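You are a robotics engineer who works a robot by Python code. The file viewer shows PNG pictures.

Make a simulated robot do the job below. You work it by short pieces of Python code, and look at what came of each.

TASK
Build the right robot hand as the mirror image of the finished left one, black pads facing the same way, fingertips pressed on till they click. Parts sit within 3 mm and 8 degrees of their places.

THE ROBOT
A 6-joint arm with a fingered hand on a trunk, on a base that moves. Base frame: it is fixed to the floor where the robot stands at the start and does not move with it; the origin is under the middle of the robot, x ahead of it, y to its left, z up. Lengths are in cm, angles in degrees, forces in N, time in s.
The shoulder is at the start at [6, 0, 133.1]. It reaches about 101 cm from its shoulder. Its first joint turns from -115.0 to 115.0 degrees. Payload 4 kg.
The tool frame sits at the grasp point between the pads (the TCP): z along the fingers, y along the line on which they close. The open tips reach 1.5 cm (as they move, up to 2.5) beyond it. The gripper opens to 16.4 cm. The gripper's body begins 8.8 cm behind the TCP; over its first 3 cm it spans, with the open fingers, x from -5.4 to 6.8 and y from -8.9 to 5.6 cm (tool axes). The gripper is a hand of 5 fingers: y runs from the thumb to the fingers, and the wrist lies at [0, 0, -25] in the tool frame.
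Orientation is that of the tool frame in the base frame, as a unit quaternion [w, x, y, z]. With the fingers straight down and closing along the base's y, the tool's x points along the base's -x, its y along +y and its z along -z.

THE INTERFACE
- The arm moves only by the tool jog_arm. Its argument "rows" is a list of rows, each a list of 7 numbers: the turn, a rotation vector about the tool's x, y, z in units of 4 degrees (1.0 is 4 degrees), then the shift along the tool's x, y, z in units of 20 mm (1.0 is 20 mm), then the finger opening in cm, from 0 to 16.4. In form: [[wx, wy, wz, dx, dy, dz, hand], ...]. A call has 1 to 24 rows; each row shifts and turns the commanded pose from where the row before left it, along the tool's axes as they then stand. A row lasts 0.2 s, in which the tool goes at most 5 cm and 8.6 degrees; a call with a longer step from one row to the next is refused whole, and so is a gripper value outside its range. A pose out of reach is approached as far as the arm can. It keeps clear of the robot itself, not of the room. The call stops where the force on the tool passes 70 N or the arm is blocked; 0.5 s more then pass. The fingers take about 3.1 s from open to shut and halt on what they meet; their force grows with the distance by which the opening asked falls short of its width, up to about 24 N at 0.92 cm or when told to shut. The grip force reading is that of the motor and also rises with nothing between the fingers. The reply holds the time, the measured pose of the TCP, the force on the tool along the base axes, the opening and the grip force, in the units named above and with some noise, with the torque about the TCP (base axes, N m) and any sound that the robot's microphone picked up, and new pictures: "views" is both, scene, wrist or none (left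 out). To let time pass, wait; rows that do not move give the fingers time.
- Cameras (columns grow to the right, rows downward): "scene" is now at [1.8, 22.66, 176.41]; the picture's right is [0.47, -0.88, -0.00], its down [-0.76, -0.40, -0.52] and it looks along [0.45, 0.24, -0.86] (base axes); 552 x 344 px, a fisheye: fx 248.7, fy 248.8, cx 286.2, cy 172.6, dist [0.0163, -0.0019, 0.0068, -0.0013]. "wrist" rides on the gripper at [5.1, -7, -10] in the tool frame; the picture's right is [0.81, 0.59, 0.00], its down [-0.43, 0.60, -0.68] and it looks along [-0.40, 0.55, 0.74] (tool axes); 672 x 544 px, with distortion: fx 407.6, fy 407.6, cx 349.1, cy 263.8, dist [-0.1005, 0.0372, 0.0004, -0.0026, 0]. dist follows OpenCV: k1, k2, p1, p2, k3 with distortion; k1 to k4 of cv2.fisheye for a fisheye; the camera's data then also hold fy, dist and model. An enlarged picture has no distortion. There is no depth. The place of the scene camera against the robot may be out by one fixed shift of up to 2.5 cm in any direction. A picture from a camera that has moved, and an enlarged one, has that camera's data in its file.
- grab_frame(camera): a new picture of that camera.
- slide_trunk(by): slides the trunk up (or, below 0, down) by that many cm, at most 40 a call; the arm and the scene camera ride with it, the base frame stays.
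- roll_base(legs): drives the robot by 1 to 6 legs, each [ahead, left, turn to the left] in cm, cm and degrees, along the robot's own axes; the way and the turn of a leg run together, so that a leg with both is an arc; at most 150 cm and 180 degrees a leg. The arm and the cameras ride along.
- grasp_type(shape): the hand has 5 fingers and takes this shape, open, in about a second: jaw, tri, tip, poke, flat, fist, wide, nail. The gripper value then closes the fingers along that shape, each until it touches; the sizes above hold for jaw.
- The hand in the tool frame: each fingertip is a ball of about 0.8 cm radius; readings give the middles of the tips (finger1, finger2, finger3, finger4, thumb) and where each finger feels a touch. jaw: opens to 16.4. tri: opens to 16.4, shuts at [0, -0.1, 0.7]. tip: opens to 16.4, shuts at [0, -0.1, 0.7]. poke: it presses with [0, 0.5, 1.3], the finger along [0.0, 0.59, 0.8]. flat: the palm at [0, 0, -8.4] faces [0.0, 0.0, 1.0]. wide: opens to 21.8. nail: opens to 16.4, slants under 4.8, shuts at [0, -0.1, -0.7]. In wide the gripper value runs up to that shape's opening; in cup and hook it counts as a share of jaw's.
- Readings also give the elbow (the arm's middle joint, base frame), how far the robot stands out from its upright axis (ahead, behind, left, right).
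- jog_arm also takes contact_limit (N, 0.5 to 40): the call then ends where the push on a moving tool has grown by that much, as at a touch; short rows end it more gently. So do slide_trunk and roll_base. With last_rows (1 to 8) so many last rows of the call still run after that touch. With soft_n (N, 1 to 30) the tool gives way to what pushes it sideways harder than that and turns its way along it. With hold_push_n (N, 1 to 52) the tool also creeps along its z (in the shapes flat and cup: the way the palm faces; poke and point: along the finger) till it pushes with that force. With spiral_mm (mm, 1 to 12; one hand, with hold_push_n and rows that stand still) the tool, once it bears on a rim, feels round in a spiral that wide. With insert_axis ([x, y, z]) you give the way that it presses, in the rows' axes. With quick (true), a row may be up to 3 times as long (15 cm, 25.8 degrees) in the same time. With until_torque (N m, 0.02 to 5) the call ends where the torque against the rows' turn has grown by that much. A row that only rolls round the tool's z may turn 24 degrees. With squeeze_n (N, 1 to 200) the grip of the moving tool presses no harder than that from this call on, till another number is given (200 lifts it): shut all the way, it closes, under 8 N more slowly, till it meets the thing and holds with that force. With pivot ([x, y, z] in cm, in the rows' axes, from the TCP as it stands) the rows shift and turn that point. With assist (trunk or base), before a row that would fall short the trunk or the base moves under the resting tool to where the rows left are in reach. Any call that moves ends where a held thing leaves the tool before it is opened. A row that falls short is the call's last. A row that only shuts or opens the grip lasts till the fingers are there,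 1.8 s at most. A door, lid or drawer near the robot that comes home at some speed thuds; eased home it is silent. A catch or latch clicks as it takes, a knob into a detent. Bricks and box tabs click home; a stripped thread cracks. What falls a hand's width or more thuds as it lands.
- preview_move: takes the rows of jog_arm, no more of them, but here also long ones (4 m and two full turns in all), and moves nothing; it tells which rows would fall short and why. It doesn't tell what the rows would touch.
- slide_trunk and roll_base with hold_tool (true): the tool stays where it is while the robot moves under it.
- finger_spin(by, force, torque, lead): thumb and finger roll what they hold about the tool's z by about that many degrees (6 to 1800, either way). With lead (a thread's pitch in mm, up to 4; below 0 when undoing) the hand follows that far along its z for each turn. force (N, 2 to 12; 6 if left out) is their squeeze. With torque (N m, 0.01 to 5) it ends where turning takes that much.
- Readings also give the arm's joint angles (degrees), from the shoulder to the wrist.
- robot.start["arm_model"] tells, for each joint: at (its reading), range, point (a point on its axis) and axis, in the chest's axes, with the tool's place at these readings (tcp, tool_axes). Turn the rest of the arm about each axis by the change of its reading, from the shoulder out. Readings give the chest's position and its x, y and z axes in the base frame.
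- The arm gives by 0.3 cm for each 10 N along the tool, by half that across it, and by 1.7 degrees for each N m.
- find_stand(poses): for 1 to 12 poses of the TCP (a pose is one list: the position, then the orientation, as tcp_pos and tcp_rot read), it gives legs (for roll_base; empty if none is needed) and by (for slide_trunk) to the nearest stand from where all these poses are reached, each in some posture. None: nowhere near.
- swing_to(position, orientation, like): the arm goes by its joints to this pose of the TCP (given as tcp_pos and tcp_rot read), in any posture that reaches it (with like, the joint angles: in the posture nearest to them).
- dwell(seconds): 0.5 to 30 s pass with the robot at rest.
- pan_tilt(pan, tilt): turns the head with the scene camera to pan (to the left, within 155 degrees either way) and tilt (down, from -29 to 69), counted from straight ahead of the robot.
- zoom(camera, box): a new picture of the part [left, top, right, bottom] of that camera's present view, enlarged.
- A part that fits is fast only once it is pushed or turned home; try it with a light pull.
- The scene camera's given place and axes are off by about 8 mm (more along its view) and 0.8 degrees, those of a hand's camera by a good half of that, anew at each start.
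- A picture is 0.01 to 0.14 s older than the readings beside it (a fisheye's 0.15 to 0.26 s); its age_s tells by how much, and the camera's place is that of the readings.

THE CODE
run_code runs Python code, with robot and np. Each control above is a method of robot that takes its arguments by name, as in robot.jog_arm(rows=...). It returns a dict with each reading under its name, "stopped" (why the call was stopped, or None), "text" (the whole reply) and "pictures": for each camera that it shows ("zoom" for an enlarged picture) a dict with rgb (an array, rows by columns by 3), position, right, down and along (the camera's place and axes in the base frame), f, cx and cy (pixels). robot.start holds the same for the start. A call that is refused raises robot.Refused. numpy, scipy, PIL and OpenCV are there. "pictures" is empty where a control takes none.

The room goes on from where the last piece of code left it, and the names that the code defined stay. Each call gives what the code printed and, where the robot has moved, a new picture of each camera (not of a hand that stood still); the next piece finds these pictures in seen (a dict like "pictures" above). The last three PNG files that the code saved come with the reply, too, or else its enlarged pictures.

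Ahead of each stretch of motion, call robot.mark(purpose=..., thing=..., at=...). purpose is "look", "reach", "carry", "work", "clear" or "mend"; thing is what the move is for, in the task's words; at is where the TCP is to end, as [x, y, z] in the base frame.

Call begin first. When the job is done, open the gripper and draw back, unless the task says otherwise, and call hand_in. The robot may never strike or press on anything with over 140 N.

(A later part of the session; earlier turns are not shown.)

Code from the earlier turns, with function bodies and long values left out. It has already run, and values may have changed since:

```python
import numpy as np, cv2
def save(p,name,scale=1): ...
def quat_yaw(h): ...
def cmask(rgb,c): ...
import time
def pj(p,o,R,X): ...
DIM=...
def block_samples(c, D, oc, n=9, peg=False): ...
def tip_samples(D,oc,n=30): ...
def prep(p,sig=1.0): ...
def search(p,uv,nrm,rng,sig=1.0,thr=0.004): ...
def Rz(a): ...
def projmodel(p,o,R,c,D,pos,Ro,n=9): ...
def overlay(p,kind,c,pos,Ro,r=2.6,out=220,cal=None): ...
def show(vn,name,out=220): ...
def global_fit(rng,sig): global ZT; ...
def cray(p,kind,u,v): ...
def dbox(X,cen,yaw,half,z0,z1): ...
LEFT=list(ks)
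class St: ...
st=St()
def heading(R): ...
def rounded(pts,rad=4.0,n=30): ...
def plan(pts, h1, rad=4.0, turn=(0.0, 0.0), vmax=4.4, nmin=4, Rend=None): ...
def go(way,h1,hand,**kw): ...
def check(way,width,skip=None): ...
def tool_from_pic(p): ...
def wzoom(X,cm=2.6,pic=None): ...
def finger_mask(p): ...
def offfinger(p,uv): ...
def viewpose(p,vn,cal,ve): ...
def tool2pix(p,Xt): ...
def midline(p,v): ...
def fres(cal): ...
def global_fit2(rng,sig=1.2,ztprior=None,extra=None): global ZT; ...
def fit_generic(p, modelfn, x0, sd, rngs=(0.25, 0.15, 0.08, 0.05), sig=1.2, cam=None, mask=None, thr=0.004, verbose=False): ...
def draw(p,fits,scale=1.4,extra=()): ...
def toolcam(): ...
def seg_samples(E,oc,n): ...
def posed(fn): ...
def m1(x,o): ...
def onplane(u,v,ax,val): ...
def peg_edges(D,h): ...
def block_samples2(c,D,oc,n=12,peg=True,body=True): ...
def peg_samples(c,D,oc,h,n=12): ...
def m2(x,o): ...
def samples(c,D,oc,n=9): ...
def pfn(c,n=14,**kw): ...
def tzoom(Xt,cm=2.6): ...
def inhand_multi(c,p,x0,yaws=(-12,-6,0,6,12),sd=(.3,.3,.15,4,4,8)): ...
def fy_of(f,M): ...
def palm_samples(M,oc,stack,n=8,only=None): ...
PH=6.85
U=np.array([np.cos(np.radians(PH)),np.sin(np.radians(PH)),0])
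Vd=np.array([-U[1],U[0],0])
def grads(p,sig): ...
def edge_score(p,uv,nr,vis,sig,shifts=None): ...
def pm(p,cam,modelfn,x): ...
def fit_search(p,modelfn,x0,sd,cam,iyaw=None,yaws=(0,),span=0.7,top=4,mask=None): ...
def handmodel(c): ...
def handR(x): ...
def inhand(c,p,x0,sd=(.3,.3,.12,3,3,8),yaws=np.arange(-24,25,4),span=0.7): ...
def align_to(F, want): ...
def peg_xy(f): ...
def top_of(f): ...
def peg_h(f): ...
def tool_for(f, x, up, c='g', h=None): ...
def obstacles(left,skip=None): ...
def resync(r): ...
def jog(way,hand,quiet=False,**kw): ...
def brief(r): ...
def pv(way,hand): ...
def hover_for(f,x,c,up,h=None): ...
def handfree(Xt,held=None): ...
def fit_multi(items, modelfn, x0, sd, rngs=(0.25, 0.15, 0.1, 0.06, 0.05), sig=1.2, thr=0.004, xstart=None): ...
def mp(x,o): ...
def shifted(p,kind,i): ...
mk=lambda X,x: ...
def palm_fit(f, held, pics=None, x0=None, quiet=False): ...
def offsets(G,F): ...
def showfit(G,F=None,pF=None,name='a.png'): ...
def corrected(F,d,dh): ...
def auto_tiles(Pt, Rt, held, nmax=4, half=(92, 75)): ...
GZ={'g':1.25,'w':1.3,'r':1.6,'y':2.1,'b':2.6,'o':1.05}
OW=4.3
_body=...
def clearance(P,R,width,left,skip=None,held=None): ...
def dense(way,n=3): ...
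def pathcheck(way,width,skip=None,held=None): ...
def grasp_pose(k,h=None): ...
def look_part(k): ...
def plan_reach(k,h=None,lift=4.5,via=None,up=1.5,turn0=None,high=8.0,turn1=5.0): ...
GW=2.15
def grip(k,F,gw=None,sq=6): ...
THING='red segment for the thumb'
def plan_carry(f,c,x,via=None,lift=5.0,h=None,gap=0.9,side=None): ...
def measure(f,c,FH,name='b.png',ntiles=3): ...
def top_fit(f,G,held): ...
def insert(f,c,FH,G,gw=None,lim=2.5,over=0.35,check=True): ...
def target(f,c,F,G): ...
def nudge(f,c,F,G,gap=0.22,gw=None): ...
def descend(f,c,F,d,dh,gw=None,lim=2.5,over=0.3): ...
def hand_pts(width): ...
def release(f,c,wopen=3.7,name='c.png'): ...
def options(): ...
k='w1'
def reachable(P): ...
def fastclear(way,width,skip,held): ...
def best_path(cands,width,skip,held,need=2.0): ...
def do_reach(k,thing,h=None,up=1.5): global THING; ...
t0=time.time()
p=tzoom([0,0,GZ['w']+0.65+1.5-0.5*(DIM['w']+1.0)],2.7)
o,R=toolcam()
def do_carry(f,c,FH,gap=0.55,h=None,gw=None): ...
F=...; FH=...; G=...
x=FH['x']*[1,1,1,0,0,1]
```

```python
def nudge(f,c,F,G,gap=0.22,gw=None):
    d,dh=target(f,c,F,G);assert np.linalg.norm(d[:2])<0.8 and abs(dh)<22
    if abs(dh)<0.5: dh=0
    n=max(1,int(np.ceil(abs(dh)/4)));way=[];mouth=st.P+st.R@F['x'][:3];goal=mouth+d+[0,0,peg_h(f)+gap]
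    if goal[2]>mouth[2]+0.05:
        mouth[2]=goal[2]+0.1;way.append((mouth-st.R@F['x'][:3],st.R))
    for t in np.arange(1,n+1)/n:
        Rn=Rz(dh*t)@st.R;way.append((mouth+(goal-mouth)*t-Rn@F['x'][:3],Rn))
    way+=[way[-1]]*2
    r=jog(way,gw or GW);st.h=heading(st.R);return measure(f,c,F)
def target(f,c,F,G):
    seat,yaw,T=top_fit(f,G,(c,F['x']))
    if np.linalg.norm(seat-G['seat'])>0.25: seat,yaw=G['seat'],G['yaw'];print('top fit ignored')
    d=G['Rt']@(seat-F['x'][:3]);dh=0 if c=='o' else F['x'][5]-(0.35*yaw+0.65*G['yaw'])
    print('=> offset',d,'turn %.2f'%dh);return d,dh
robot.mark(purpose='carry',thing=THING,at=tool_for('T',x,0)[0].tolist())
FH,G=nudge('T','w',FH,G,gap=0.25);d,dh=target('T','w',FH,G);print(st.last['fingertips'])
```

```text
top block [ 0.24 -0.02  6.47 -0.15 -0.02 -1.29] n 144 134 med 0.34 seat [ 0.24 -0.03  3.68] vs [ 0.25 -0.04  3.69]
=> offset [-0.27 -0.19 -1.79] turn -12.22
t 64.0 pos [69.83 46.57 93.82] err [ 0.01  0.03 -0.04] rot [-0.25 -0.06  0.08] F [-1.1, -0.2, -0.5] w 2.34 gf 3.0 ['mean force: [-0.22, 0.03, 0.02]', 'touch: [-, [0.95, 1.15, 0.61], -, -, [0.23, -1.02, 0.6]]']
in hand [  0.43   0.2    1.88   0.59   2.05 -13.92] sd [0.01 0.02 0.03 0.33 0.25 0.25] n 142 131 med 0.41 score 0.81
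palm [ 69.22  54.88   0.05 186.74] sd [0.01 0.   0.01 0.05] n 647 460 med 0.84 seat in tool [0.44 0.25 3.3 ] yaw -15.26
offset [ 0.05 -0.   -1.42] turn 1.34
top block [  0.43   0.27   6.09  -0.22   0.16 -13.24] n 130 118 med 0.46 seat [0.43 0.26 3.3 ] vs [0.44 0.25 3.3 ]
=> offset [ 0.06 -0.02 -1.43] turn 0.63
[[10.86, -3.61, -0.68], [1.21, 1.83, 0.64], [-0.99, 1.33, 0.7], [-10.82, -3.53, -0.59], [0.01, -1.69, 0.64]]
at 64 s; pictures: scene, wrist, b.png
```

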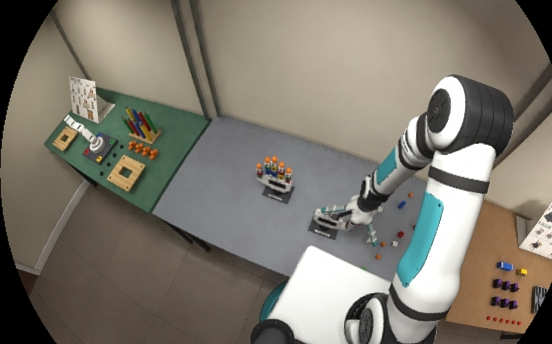

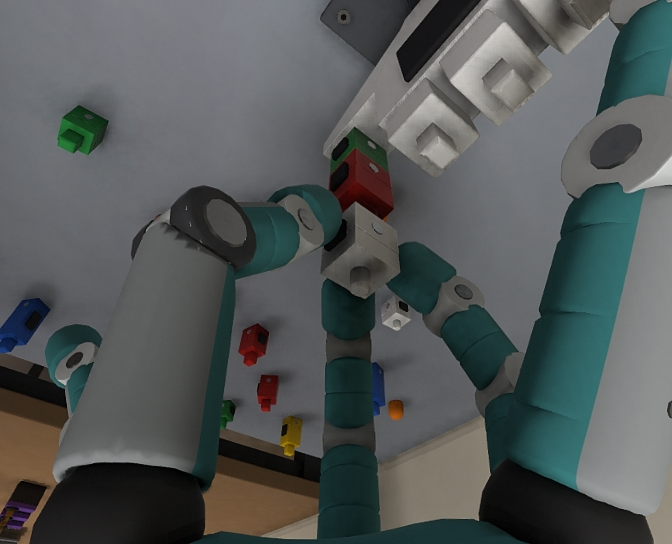

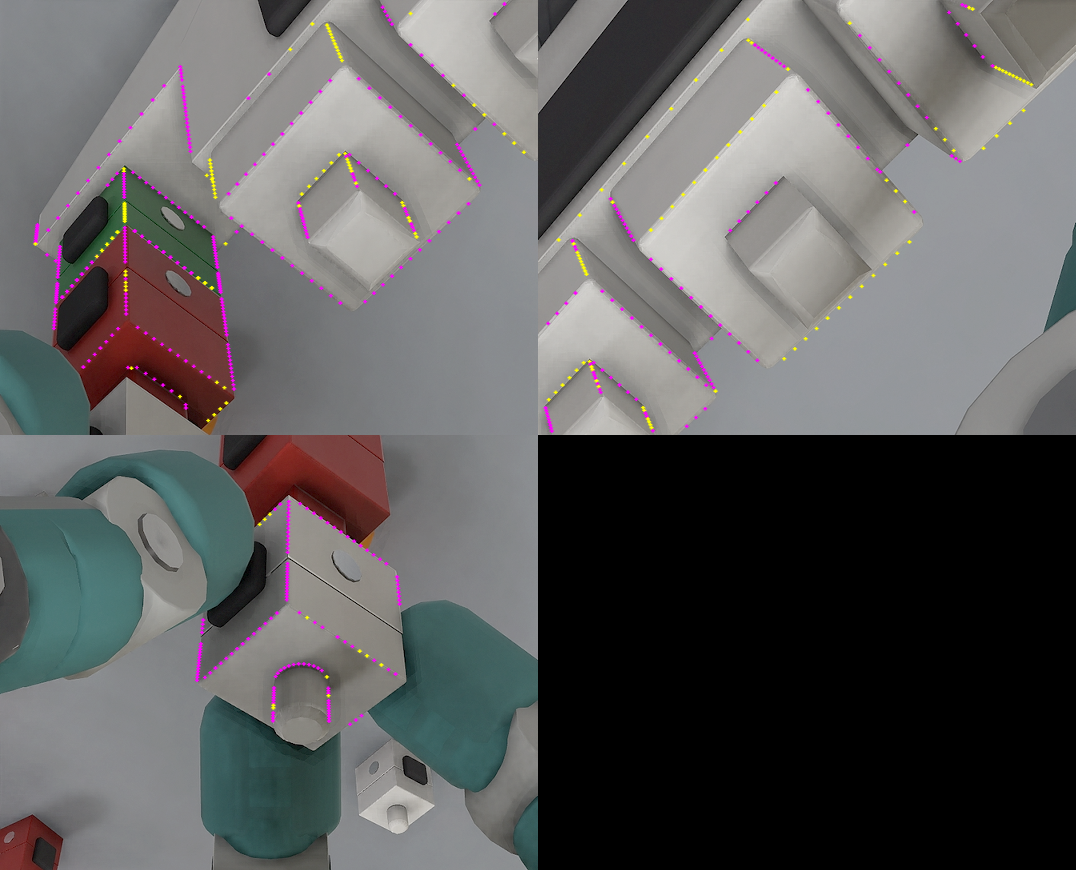

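```python
r,F,G2,Ps=descend('T','w',FH,d*[0.8,0.8,1],0,lim=2.2,over=0.2)
```

```text
t 66.3 pos [69.84 46.65 92.19] err [-0.02  0.08 -0.08] rot [-0.25 -0.06  0.08] F [-0.2, -1.2, 0.5] w 2.02 gf 0.8 ['touch: [-, [1.05, 1.04, 0.77], -, -, [0.17, -1.08, 0.68]]']
over seat (commanded) -0.16
in hand [  0.37   0.33   1.84   0.79   1.04 -15.22] sd [0.02 0.02 0.04 0.39 0.25 0.3 ] n 136 98 med 0.49 score 0.78
palm [ 69.14  54.93  -0.14 186.86] sd [0.01 0.   0.01 0.05] n 544 379 med 0.92 seat in tool [0.38 0.3  1.74] yaw -15.42
offset [-0.03  0.02  0.1 ] turn 0.20
at 66 s; pictures: scene, wrist, c.png
```

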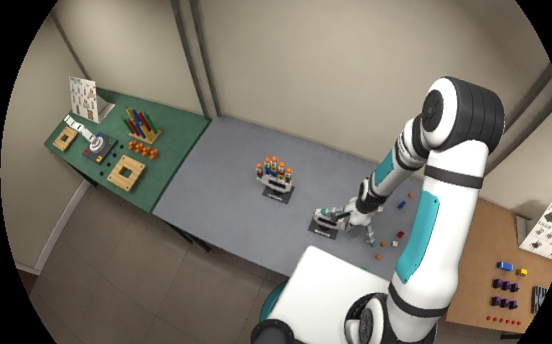

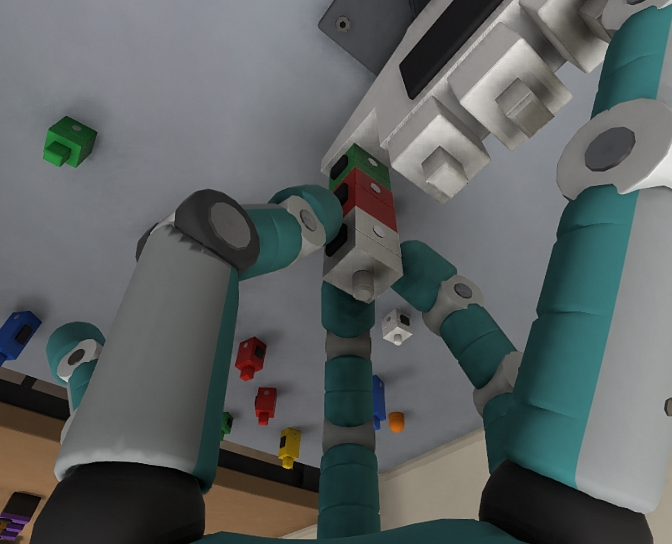

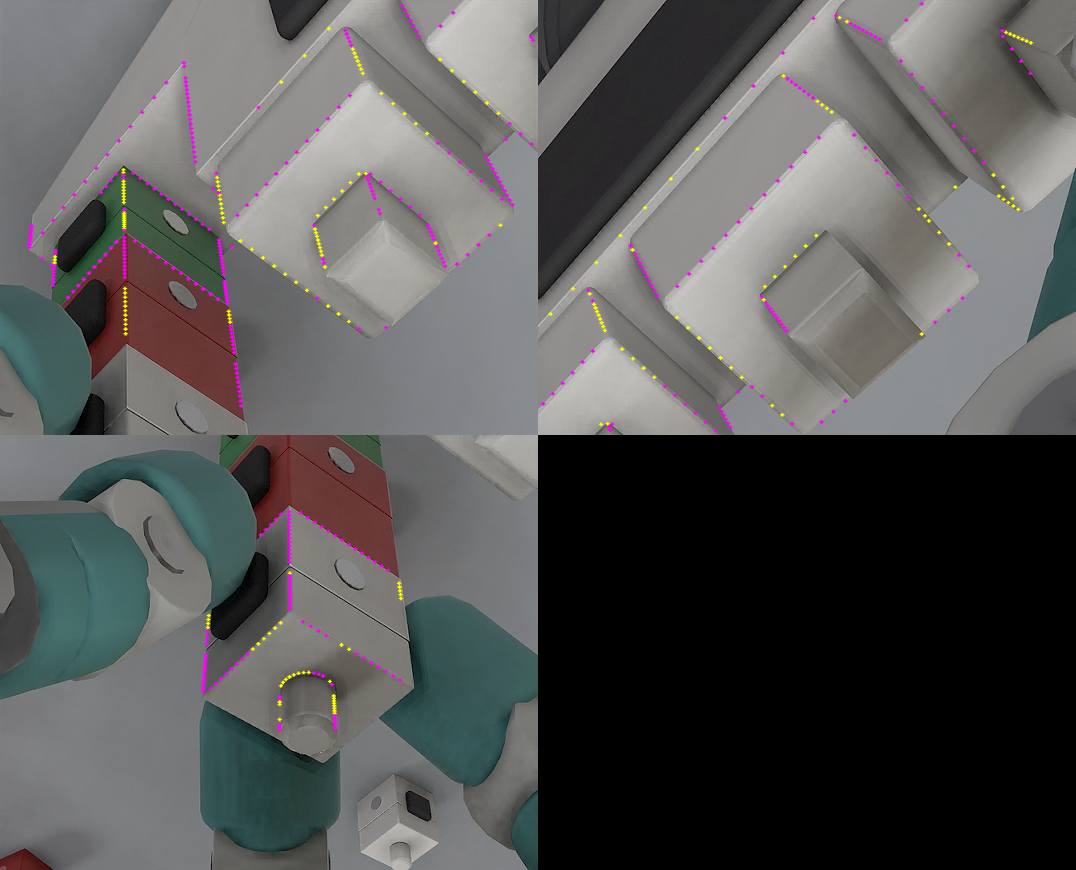

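```python
FH=F;release('T','w')
GZ['o']=1.15
print([(h,clearance(grasp_pose('o3',h)[0],quat_yaw(h),OW,LEFT,'o3')) for h in range(20,45,4)])
k='o3';F=do_reach(k,'fingertip for the thumb',h=32)
```

```text
t 68.0 pos [69.85 46.65 92.2 ] err [-0.01  0.08 -0.07] rot [-0.25 -0.06  0.08] F [1.2, 0.3, -0.2] w 3.62 gf 0.1 ['mean force: [0.05, -0.15, 0.09]']
in hand [  0.44   0.24   1.64   0.3    0.59 -16.11] sd [0.02 0.02 0.03 0.36 0.29 0.29] n 172 149 med 0.63 score 0.87
released: seat minus mouth [ 0.05 -0.07 -0.07] -0.7315912060015304
[(20, (0.64, 'o4')), (24, (0.84, 'o4')), (28, (1.07, 'o4')), (32, (1.32, 'o4')), (36, (1.24, 'w3')), (40, (0.97, 'w3')), (44, (0.7, 'w3'))]
11 rows, heading 32.0 len 29 bad 0.39 [0.1 1.6 3.1 2.3 2.2 4.3 5.3 3.4 1.3 0.7 0.7] at grasp (1.32, 'o4')
NOT MOVED
at 68 s; pictures: scene, wrist, c.png
```

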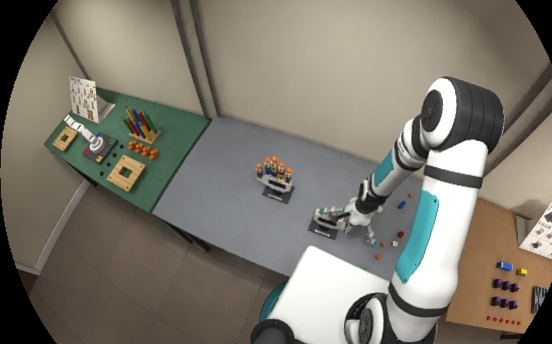

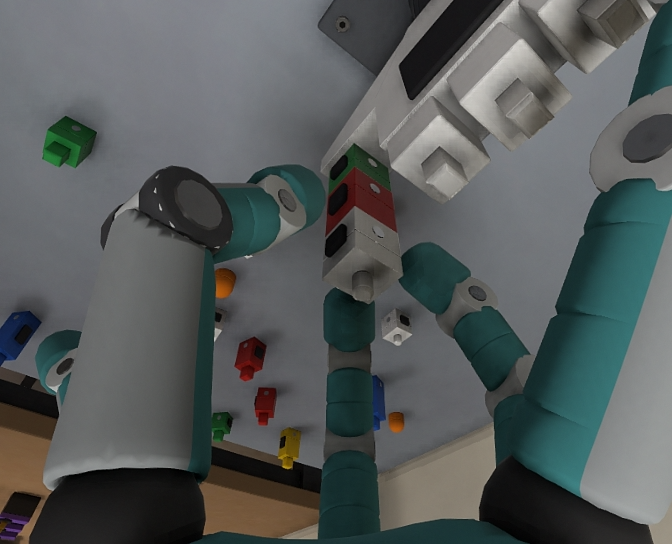

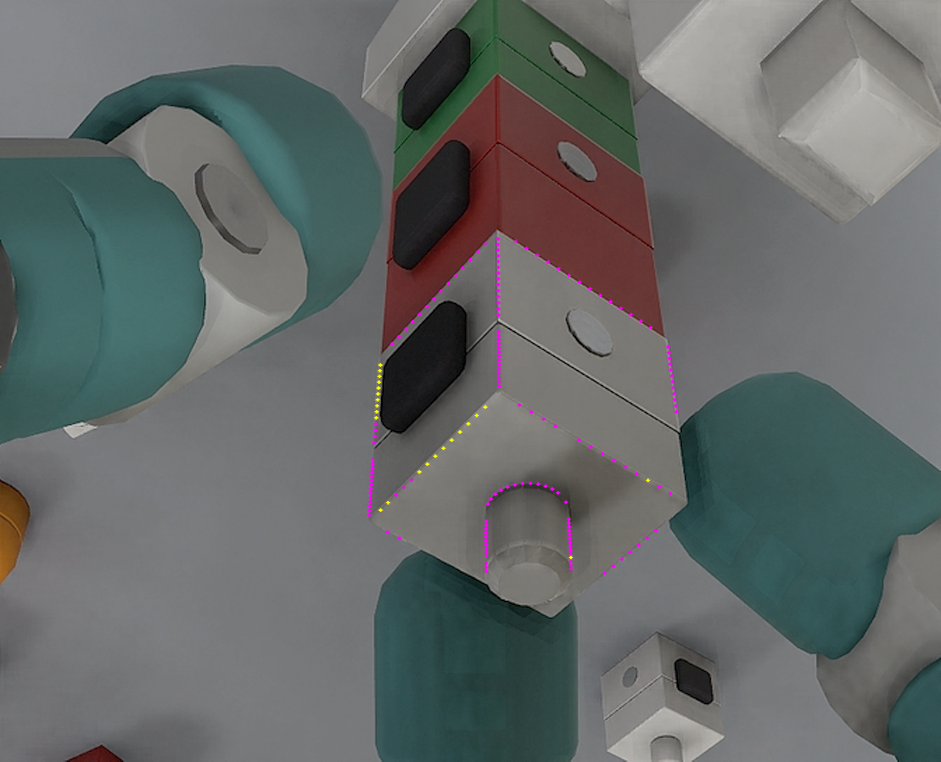

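```python
def best_path(cands,width,skip,held,need=2.0):
    res=[]
    for way in cands:
        if not all(reachable(P) for P,R in dense(way)): continue
        c,Pd=fastclear(way,width,skip,held)
        hs=np.linalg.norm((Pd-st.P)[:,:2],axis=1);he=np.linalg.norm((Pd-way[-1][0])[:,:2],axis=1)
        c=np.where((hs<0.03)&(np.arange(len(c))<6),np.maximum(c,0.2),c)
        req=np.minimum(need,0.15+1.0*np.minimum(hs,he))
        bad=np.maximum(0,req-c).max();L=np.linalg.norm(np.diff(np.vstack([st.P,Pd]),axis=0),axis=1).sum()
        res.append((L+len(way)*1.0+60*bad,bad,L,way,c))
    res.sort(key=lambda a:a[0]);return res[0]
F=do_reach(k,'fingertip for the thumb',h=33)
```

```text
11 rows, heading 33.0 len 31 bad 0.00 [0.2 2.  3.9 3.5 2.3 4.1 7.1 3.5 1.4 0.7 0.7] at grasp (1.39, 'o4')
t 70.6 pos [72.75 29.03 81.35] err [ 0.11 -0.07  0.16] rot [-0.05  0.16  0.03] F [0.8, 0.2, -0.4] w 4.17 gf 0.1 []
in hand [ 0.14 -0.1   3.36 -0.02  0.   -0.  ] sd [0.02 0.02 0.04 0.29 0.28 4.  ] n 66 64 med 0.23 score 1.00
at 71 s; pictures: scene, wrist, a.png
```

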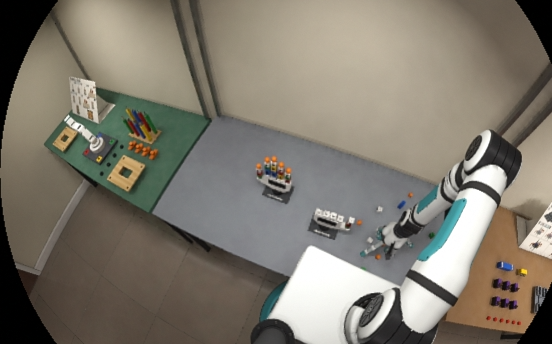

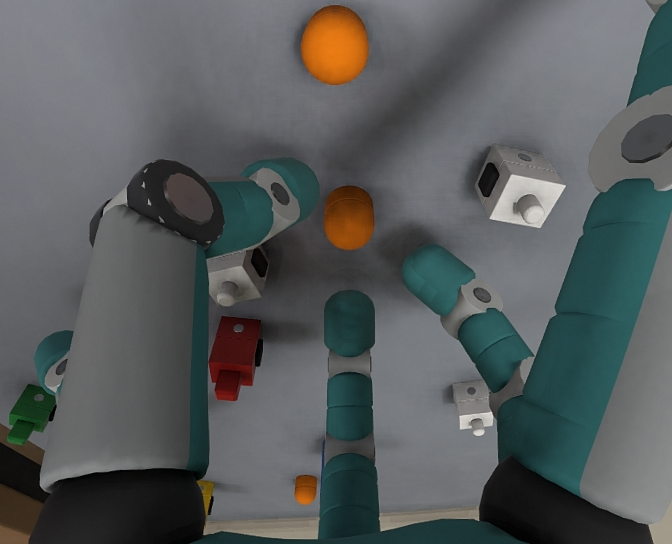

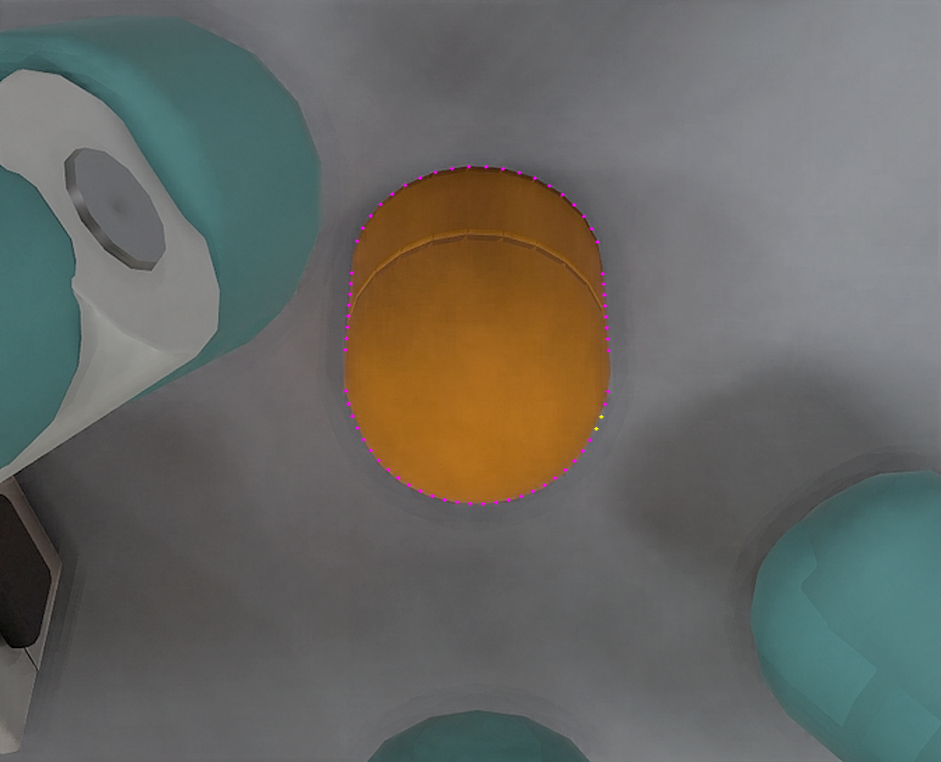

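```python
GZ['o']=1.1;GWO=1.55
FH=grip(k,F,gw=GWO,sq=6);save(draw(FH['pic'],[FH]),'a.png')
```

```text
t 73.3 pos [72.65 28.98 79.68] err [ 0.18 -0.18  0.1 ] rot [ 0.21  0.15 -0.13] F [-0.6, -0.7, -0.2] w 1.89 gf 6.2 ['mean force: [-0.04, -0.13, -0.15]', 'touch: [-, [0.64, 0.79, 0.76], [-0.46, 0.82, 0.71], -, [0.04, -0.85, 0.66]]']
[[10.23, -3.42, -0.2], [1.06, 1.3, 0.62], [-0.85, 1.36, 0.56], [-10.03, -3.17, 0.05], [-0.02, -1.38, 0.54]]
in hand [ 0.03  0.13  1.75 -0.01 -0.04  0.  ] sd [0.03 0.05 0.07 1.38 1.09 6.  ] n 21 21 med 0.26 score 0.72
at 73 s; pictures: scene, wrist, a.png
```

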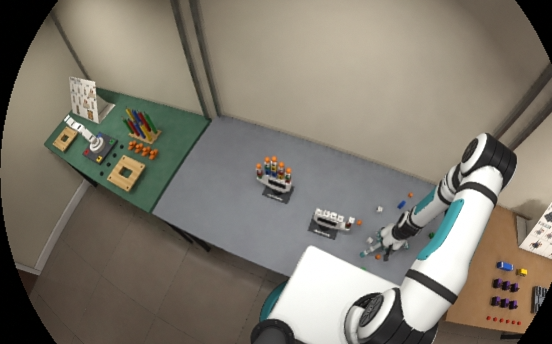

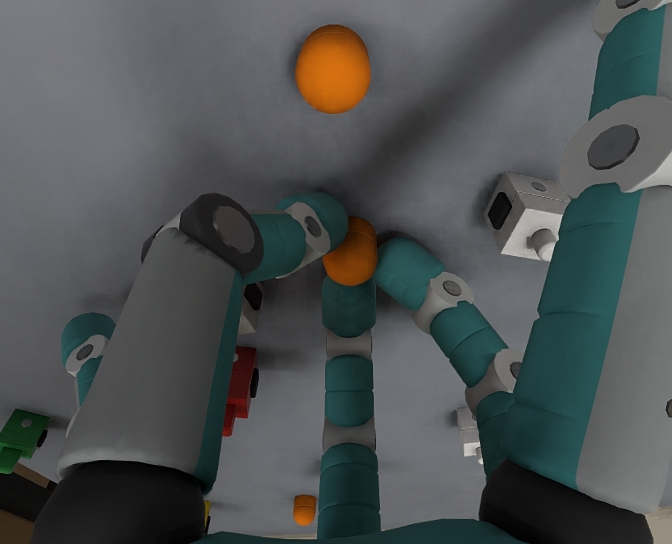

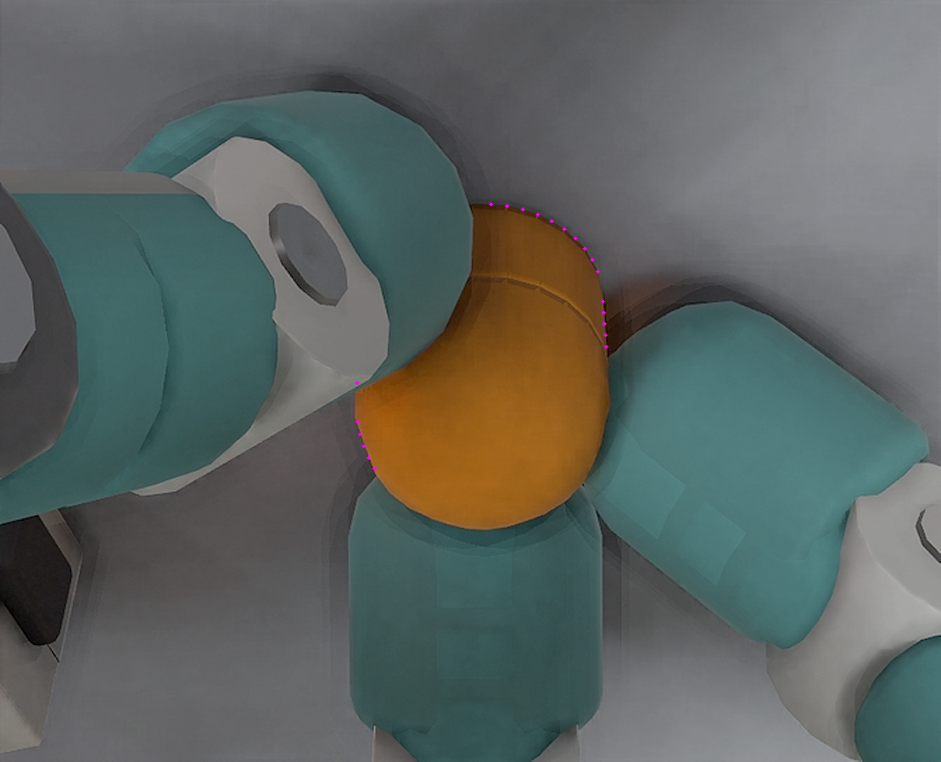

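```python
def offfinger(p,uv):
    if p.get('_tip') is not None:
        m=p['_tip'];c=uv.mean(0);v=c-uv;v/=np.linalg.norm(v,axis=1,keepdims=True)
        q=np.clip(np.round(uv+7*v).astype(int),0,[m.shape[1]-1,m.shape[0]-1]);return m[q[:,1],q[:,0]]
    m=finger_mask(p);q=np.clip(np.round(uv).astype(int),0,[m.shape[1]-1,m.shape[0]-1]);return ~m[q[:,1],q[:,0]]
_inhand=inhand
def inhand(c,p,x0,**kw):
    if c=='o': p['_tip']=cv2.erode(cv2.morphologyEx(cmask(p['rgb'],'o').astype(np.uint8),cv2.MORPH_CLOSE,np.ones((5,5),np.uint8)),np.ones((3,3),np.uint8))>0
    return _inhand(c,p,x0,**kw)
pp=FH['pic'];FH=inhand('o',pp,FH['x'],sd=(.2,.2,.08,1.5,1.5,6),span=0.3);save(draw(pp,[FH]),'a.png')
F,G=do_carry('T','o',FH,h=PH,gw=GWO)
if F is not None: FH=F;d,dh=target('T','o',FH,G)
```

```text
in hand [ 0.03  0.13  1.75 -0.25  0.2   0.  ] sd [0.02 0.04 0.05 1.16 0.95 6.  ] n 49 47 med 0.28 score 1.00
12 rows, heading 6.8 len 30 bad 0.00 [2.  3.  4.4 5.1 3.3 3.4 4.3 3.1 1.6 0.6 0.6 0.6] seated (2.28, 'pI') (2.21, 'pI')
t 75.8 pos [70.16 46.79 96.03] err [ 0.02 -0.02  0.16] rot [-0.16 -0.01  0.12] F [0.8, -0.7, 0.7] w 1.89 gf 6.1 ['mean force: [0.46, 0.27, -0.58]', 'touch: [-, [0.59, 0.76, 0.74], [-0.5, 0.8, 0.67], -, [-0.1, -0.94, 0.66]]']
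in hand [ 0.02  0.14  1.76 -0.54  0.21  0.  ] sd [0.02 0.03 0.04 1.58 1.1  1.  ] n 49 44 med 0.41 score 1.00
palm [ 69.21  55.01   0.04 186.87] sd [0.01 0.   0.01 0.04] n 906 695 med 0.96 seat in tool [ 0.13 -0.01  3.35] yaw -0.02
offset [-0.17  0.08 -1.59] turn 0.02
top block [ 0.16  0.02  5.52 -0.26  0.66 -1.11] n 126 81 med 0.73 seat [0.13 0.01 3.35] vs [ 0.13 -0.01  3.35]
=> offset [-0.15  0.09 -1.59] turn 0.00
at 76 s; pictures: scene, wrist, a.png, b.png
```

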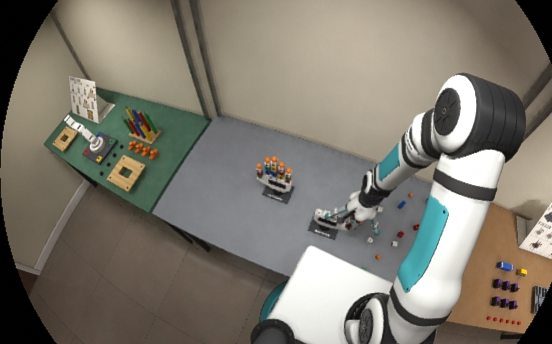

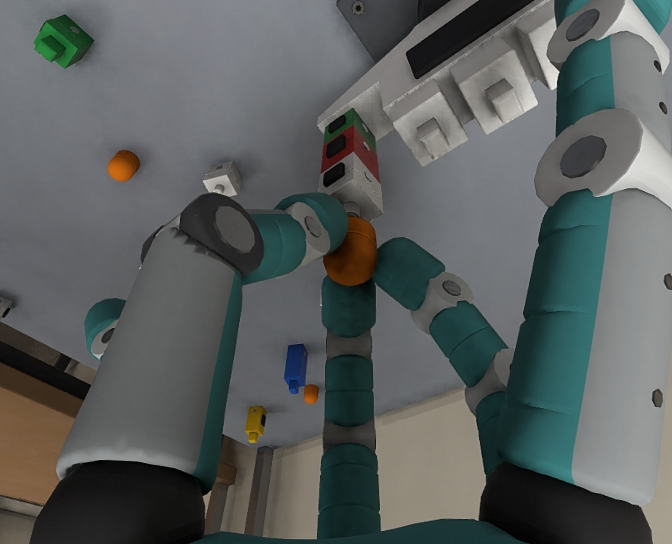

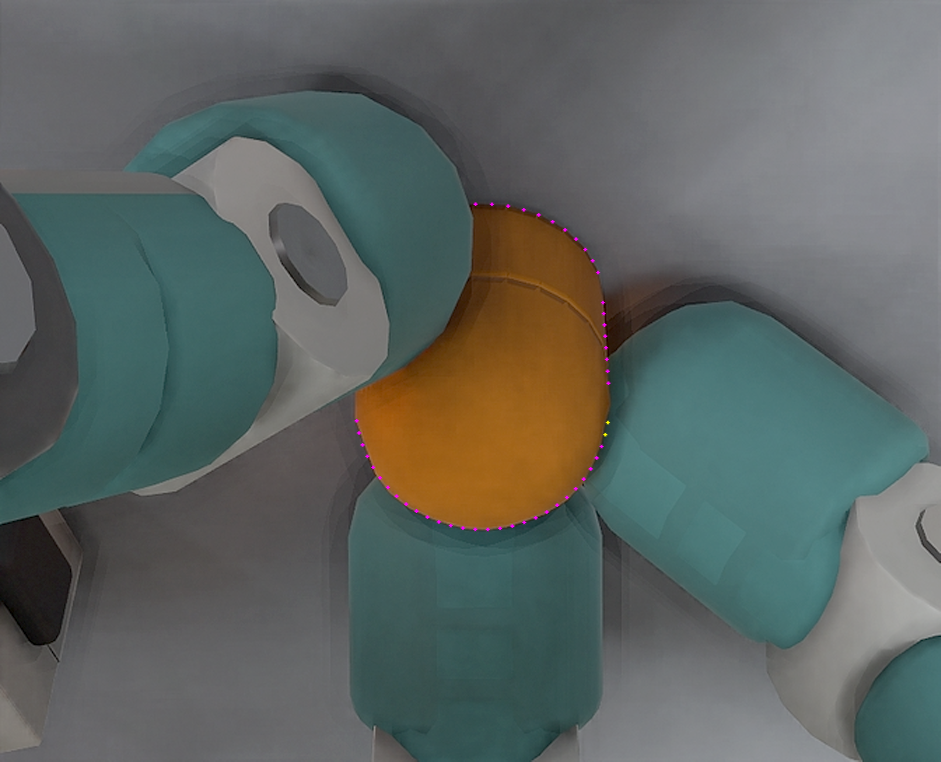

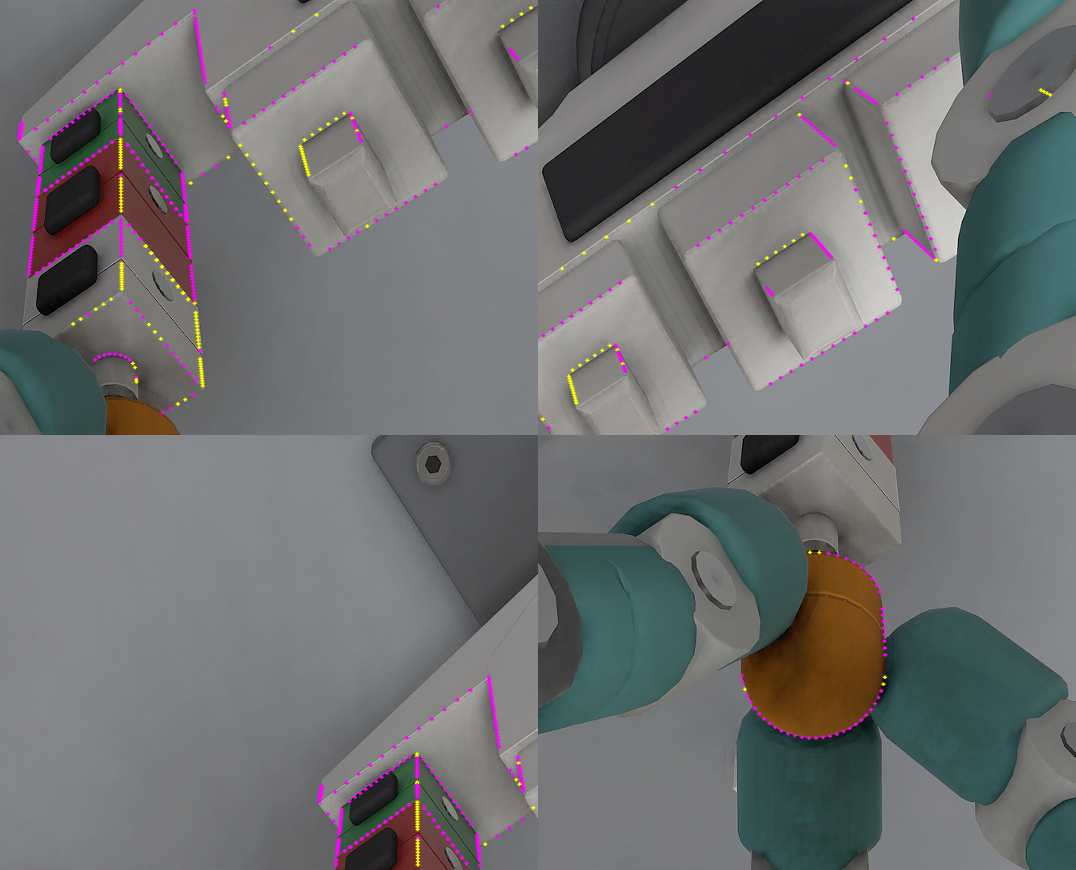

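```python
FH,G=nudge('T','o',FH,G,gap=0.22,gw=GWO);d,dh=target('T','o',FH,G)
if np.linalg.norm(d[:2])<0.14:
    r,F,G2,Ps=descend('T','o',FH,d*[0.8,0.8,1],0,gw=GWO,lim=3,over=0.2)
```

```text
top block [ 0.16  0.02  5.52 -0.26  0.65 -1.1 ] n 127 83 med 0.65 seat [0.13 0.01 3.35] vs [ 0.13 -0.01  3.35]
=> offset [-0.15  0.09 -1.59] turn 0.00
t 76.5 pos [70.04 47.04 95.56] err [0.05 0.14 0.24] rot [-0.16 -0.01  0.28] F [0.4, -0.3, 0.5] w 1.89 gf 5.7 ['mean force: [-0.08, 0.12, -0.25]', 'touch: [-, [0.55, 0.79, 0.7], [-0.49, 0.82, 0.7], -, [-0.07, -0.9, 0.71]]']
in hand [ 0.02  0.13  1.75 -0.15  0.35  0.  ] sd [0.02 0.03 0.04 1.57 1.13 1.  ] n 49 45 med 0.36 score 0.98
palm [ 69.22  55.05   0.06 186.87] sd [0.01 0.   0.01 0.05] n 622 452 med 0.95 seat in tool [-0.02  0.12  2.77] yaw 0.14
offset [-0.   -0.05 -1.01] turn -0.14
top block [ 0.01  0.16  4.93 -0.15  0.85 -1.18] n 102 78 med 0.48 seat [-0.02  0.15  2.75] vs [-0.02  0.12  2.77]
=> offset [ 0.03 -0.05 -1.  ] turn 0.00
t 78.3 pos [70.05 46.94 95.16] err [0.03 0.08 0.59] rot [-0.16 -0.01  0.28] F [-0.4, 0.0, 0.1] w 1.85 gf 5.5 ['touch: [-, [0.62, 0.76, 0.75], [-0.44, 0.72, 0.58], -, [-0.02, -0.92, 0.63]]', "stopped in row 7: the force on the tool changed by as much as was asked; the commanded pose now lies on the row's line, as far along as the tool got"]
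over seat (commanded) 0.25
in hand [ 0.02  0.11  1.76 -0.91 -0.39  0.  ] sd [0.02 0.03 0.04 1.54 1.12 1.  ] n 49 47 med 0.52 score 1.00
palm [ 69.31  54.97   0.   187.  ] sd [0.01 0.   0.01 0.05] n 604 437 med 0.89 seat in tool [-0.    0.11  2.38] yaw -0.10
offset [ 0.   -0.02 -0.62] turn 0.10
at 78 s; pictures: scene, wrist, b.png, c.png
```

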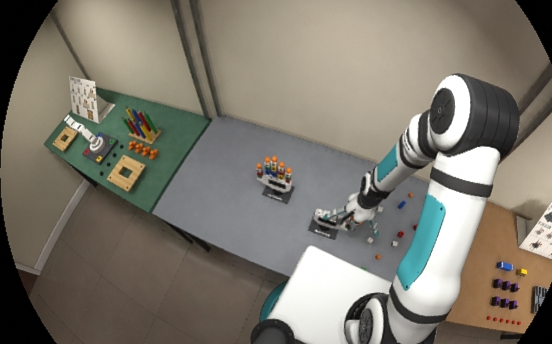

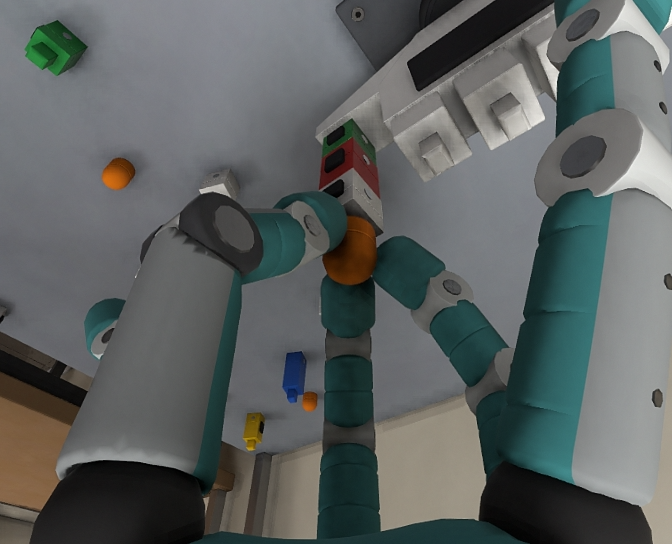

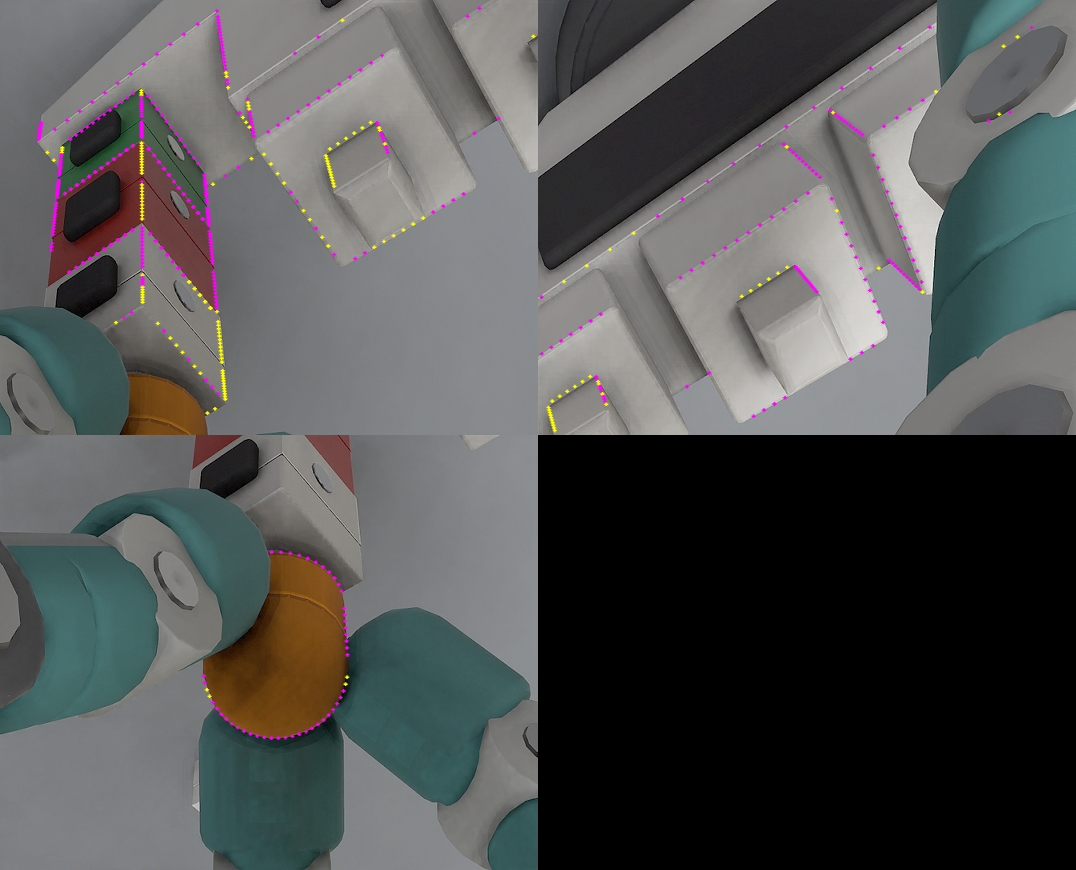

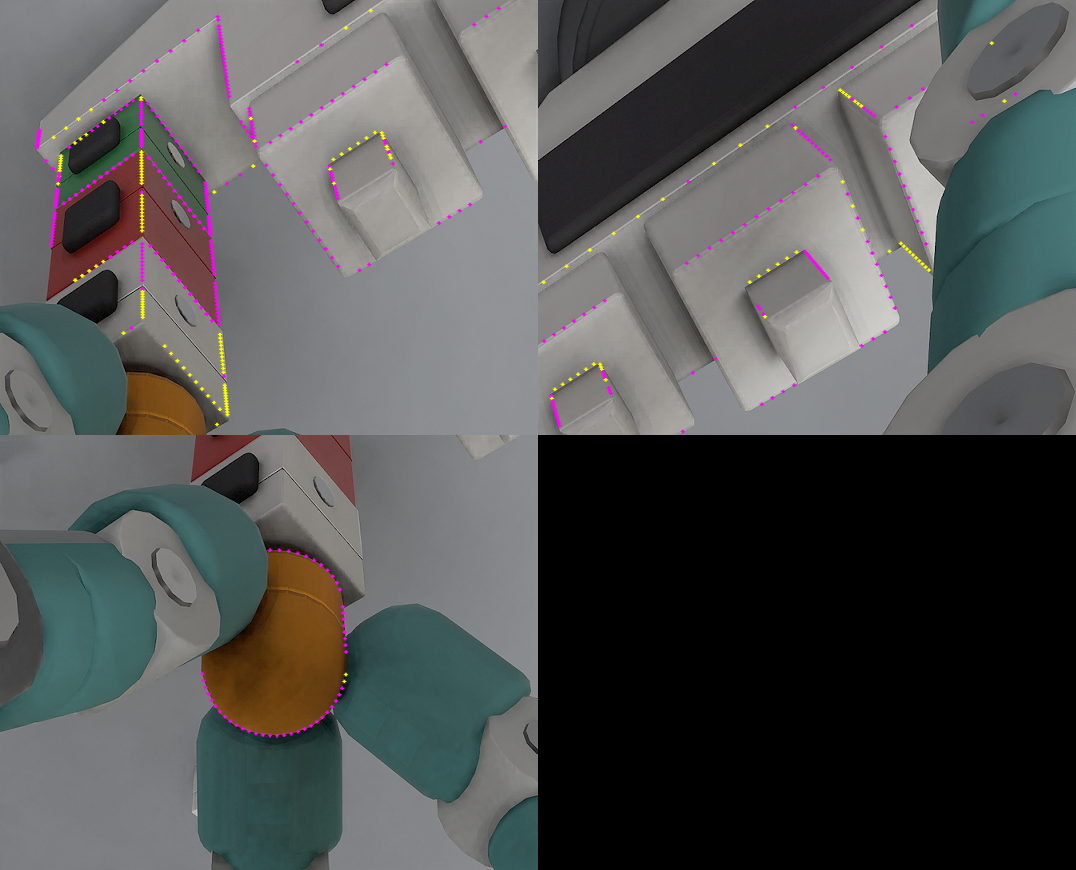

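```python
def sync(r=None):
    r=r or st.last;Pt,Rt=tool_from_pic(tzoom([0,0,0],3));st.P=0.5*(Pt+np.array(r['tcp_pos']))
sync();FH=F
P0c=st.P.copy()
robot.mark(purpose='work',thing=THING,at=(P0c-[0,0,0.62]).tolist())
r=jog([(P0c,st.R)]+[(P0c-[0,0,0.1*i],st.R) for i in range(1,15)],0.0,contact_limit=16,squeeze_n=20);print(st.P-P0c,r['fingertips'])
F,G=measure('T','o',FH,'c.png',2)
```

```text
t 81.9 pos [70.18 47.11 94.53] err [0.06 0.21 0.69] rot [-0.25  0.07  0.28] F [-0.3, -1.0, 3.9] w 1.79 gf 20.4 ['touch: [-, [0.57, 0.81, 0.68], [-0.5, 0.79, 0.59], -, [0.03, -0.78, 0.61]]', 'heard: snap', "stopped in row 15: the force on the tool changed by as much as was asked; the commanded pose now lies on the row's line, as far along as the tool got"]
[ 0.   0.  -1.3] [[8.92, -2.92, 0.48], [0.92, 1.33, 0.5], [-0.92, 1.24, 0.56], [-9.88, -3.3, 0.07], [0.03, -1.28, 0.53]]
in hand [ 0.03  0.18  1.75 -0.32  0.65  0.  ] sd [0.02 0.03 0.04 1.6  1.13 1.  ] n 48 45 med 0.36 score 1.00
palm [ 69.1   55.08   0.01 187.25] sd [0.01 0.   0.01 0.05] n 566 323 med 1.17 seat in tool [0.02 0.1  1.8 ] yaw -0.27
offset [-0.08 -0.02 -0.05] turn 0.27
at 82 s; pictures: scene, wrist, c.png
```

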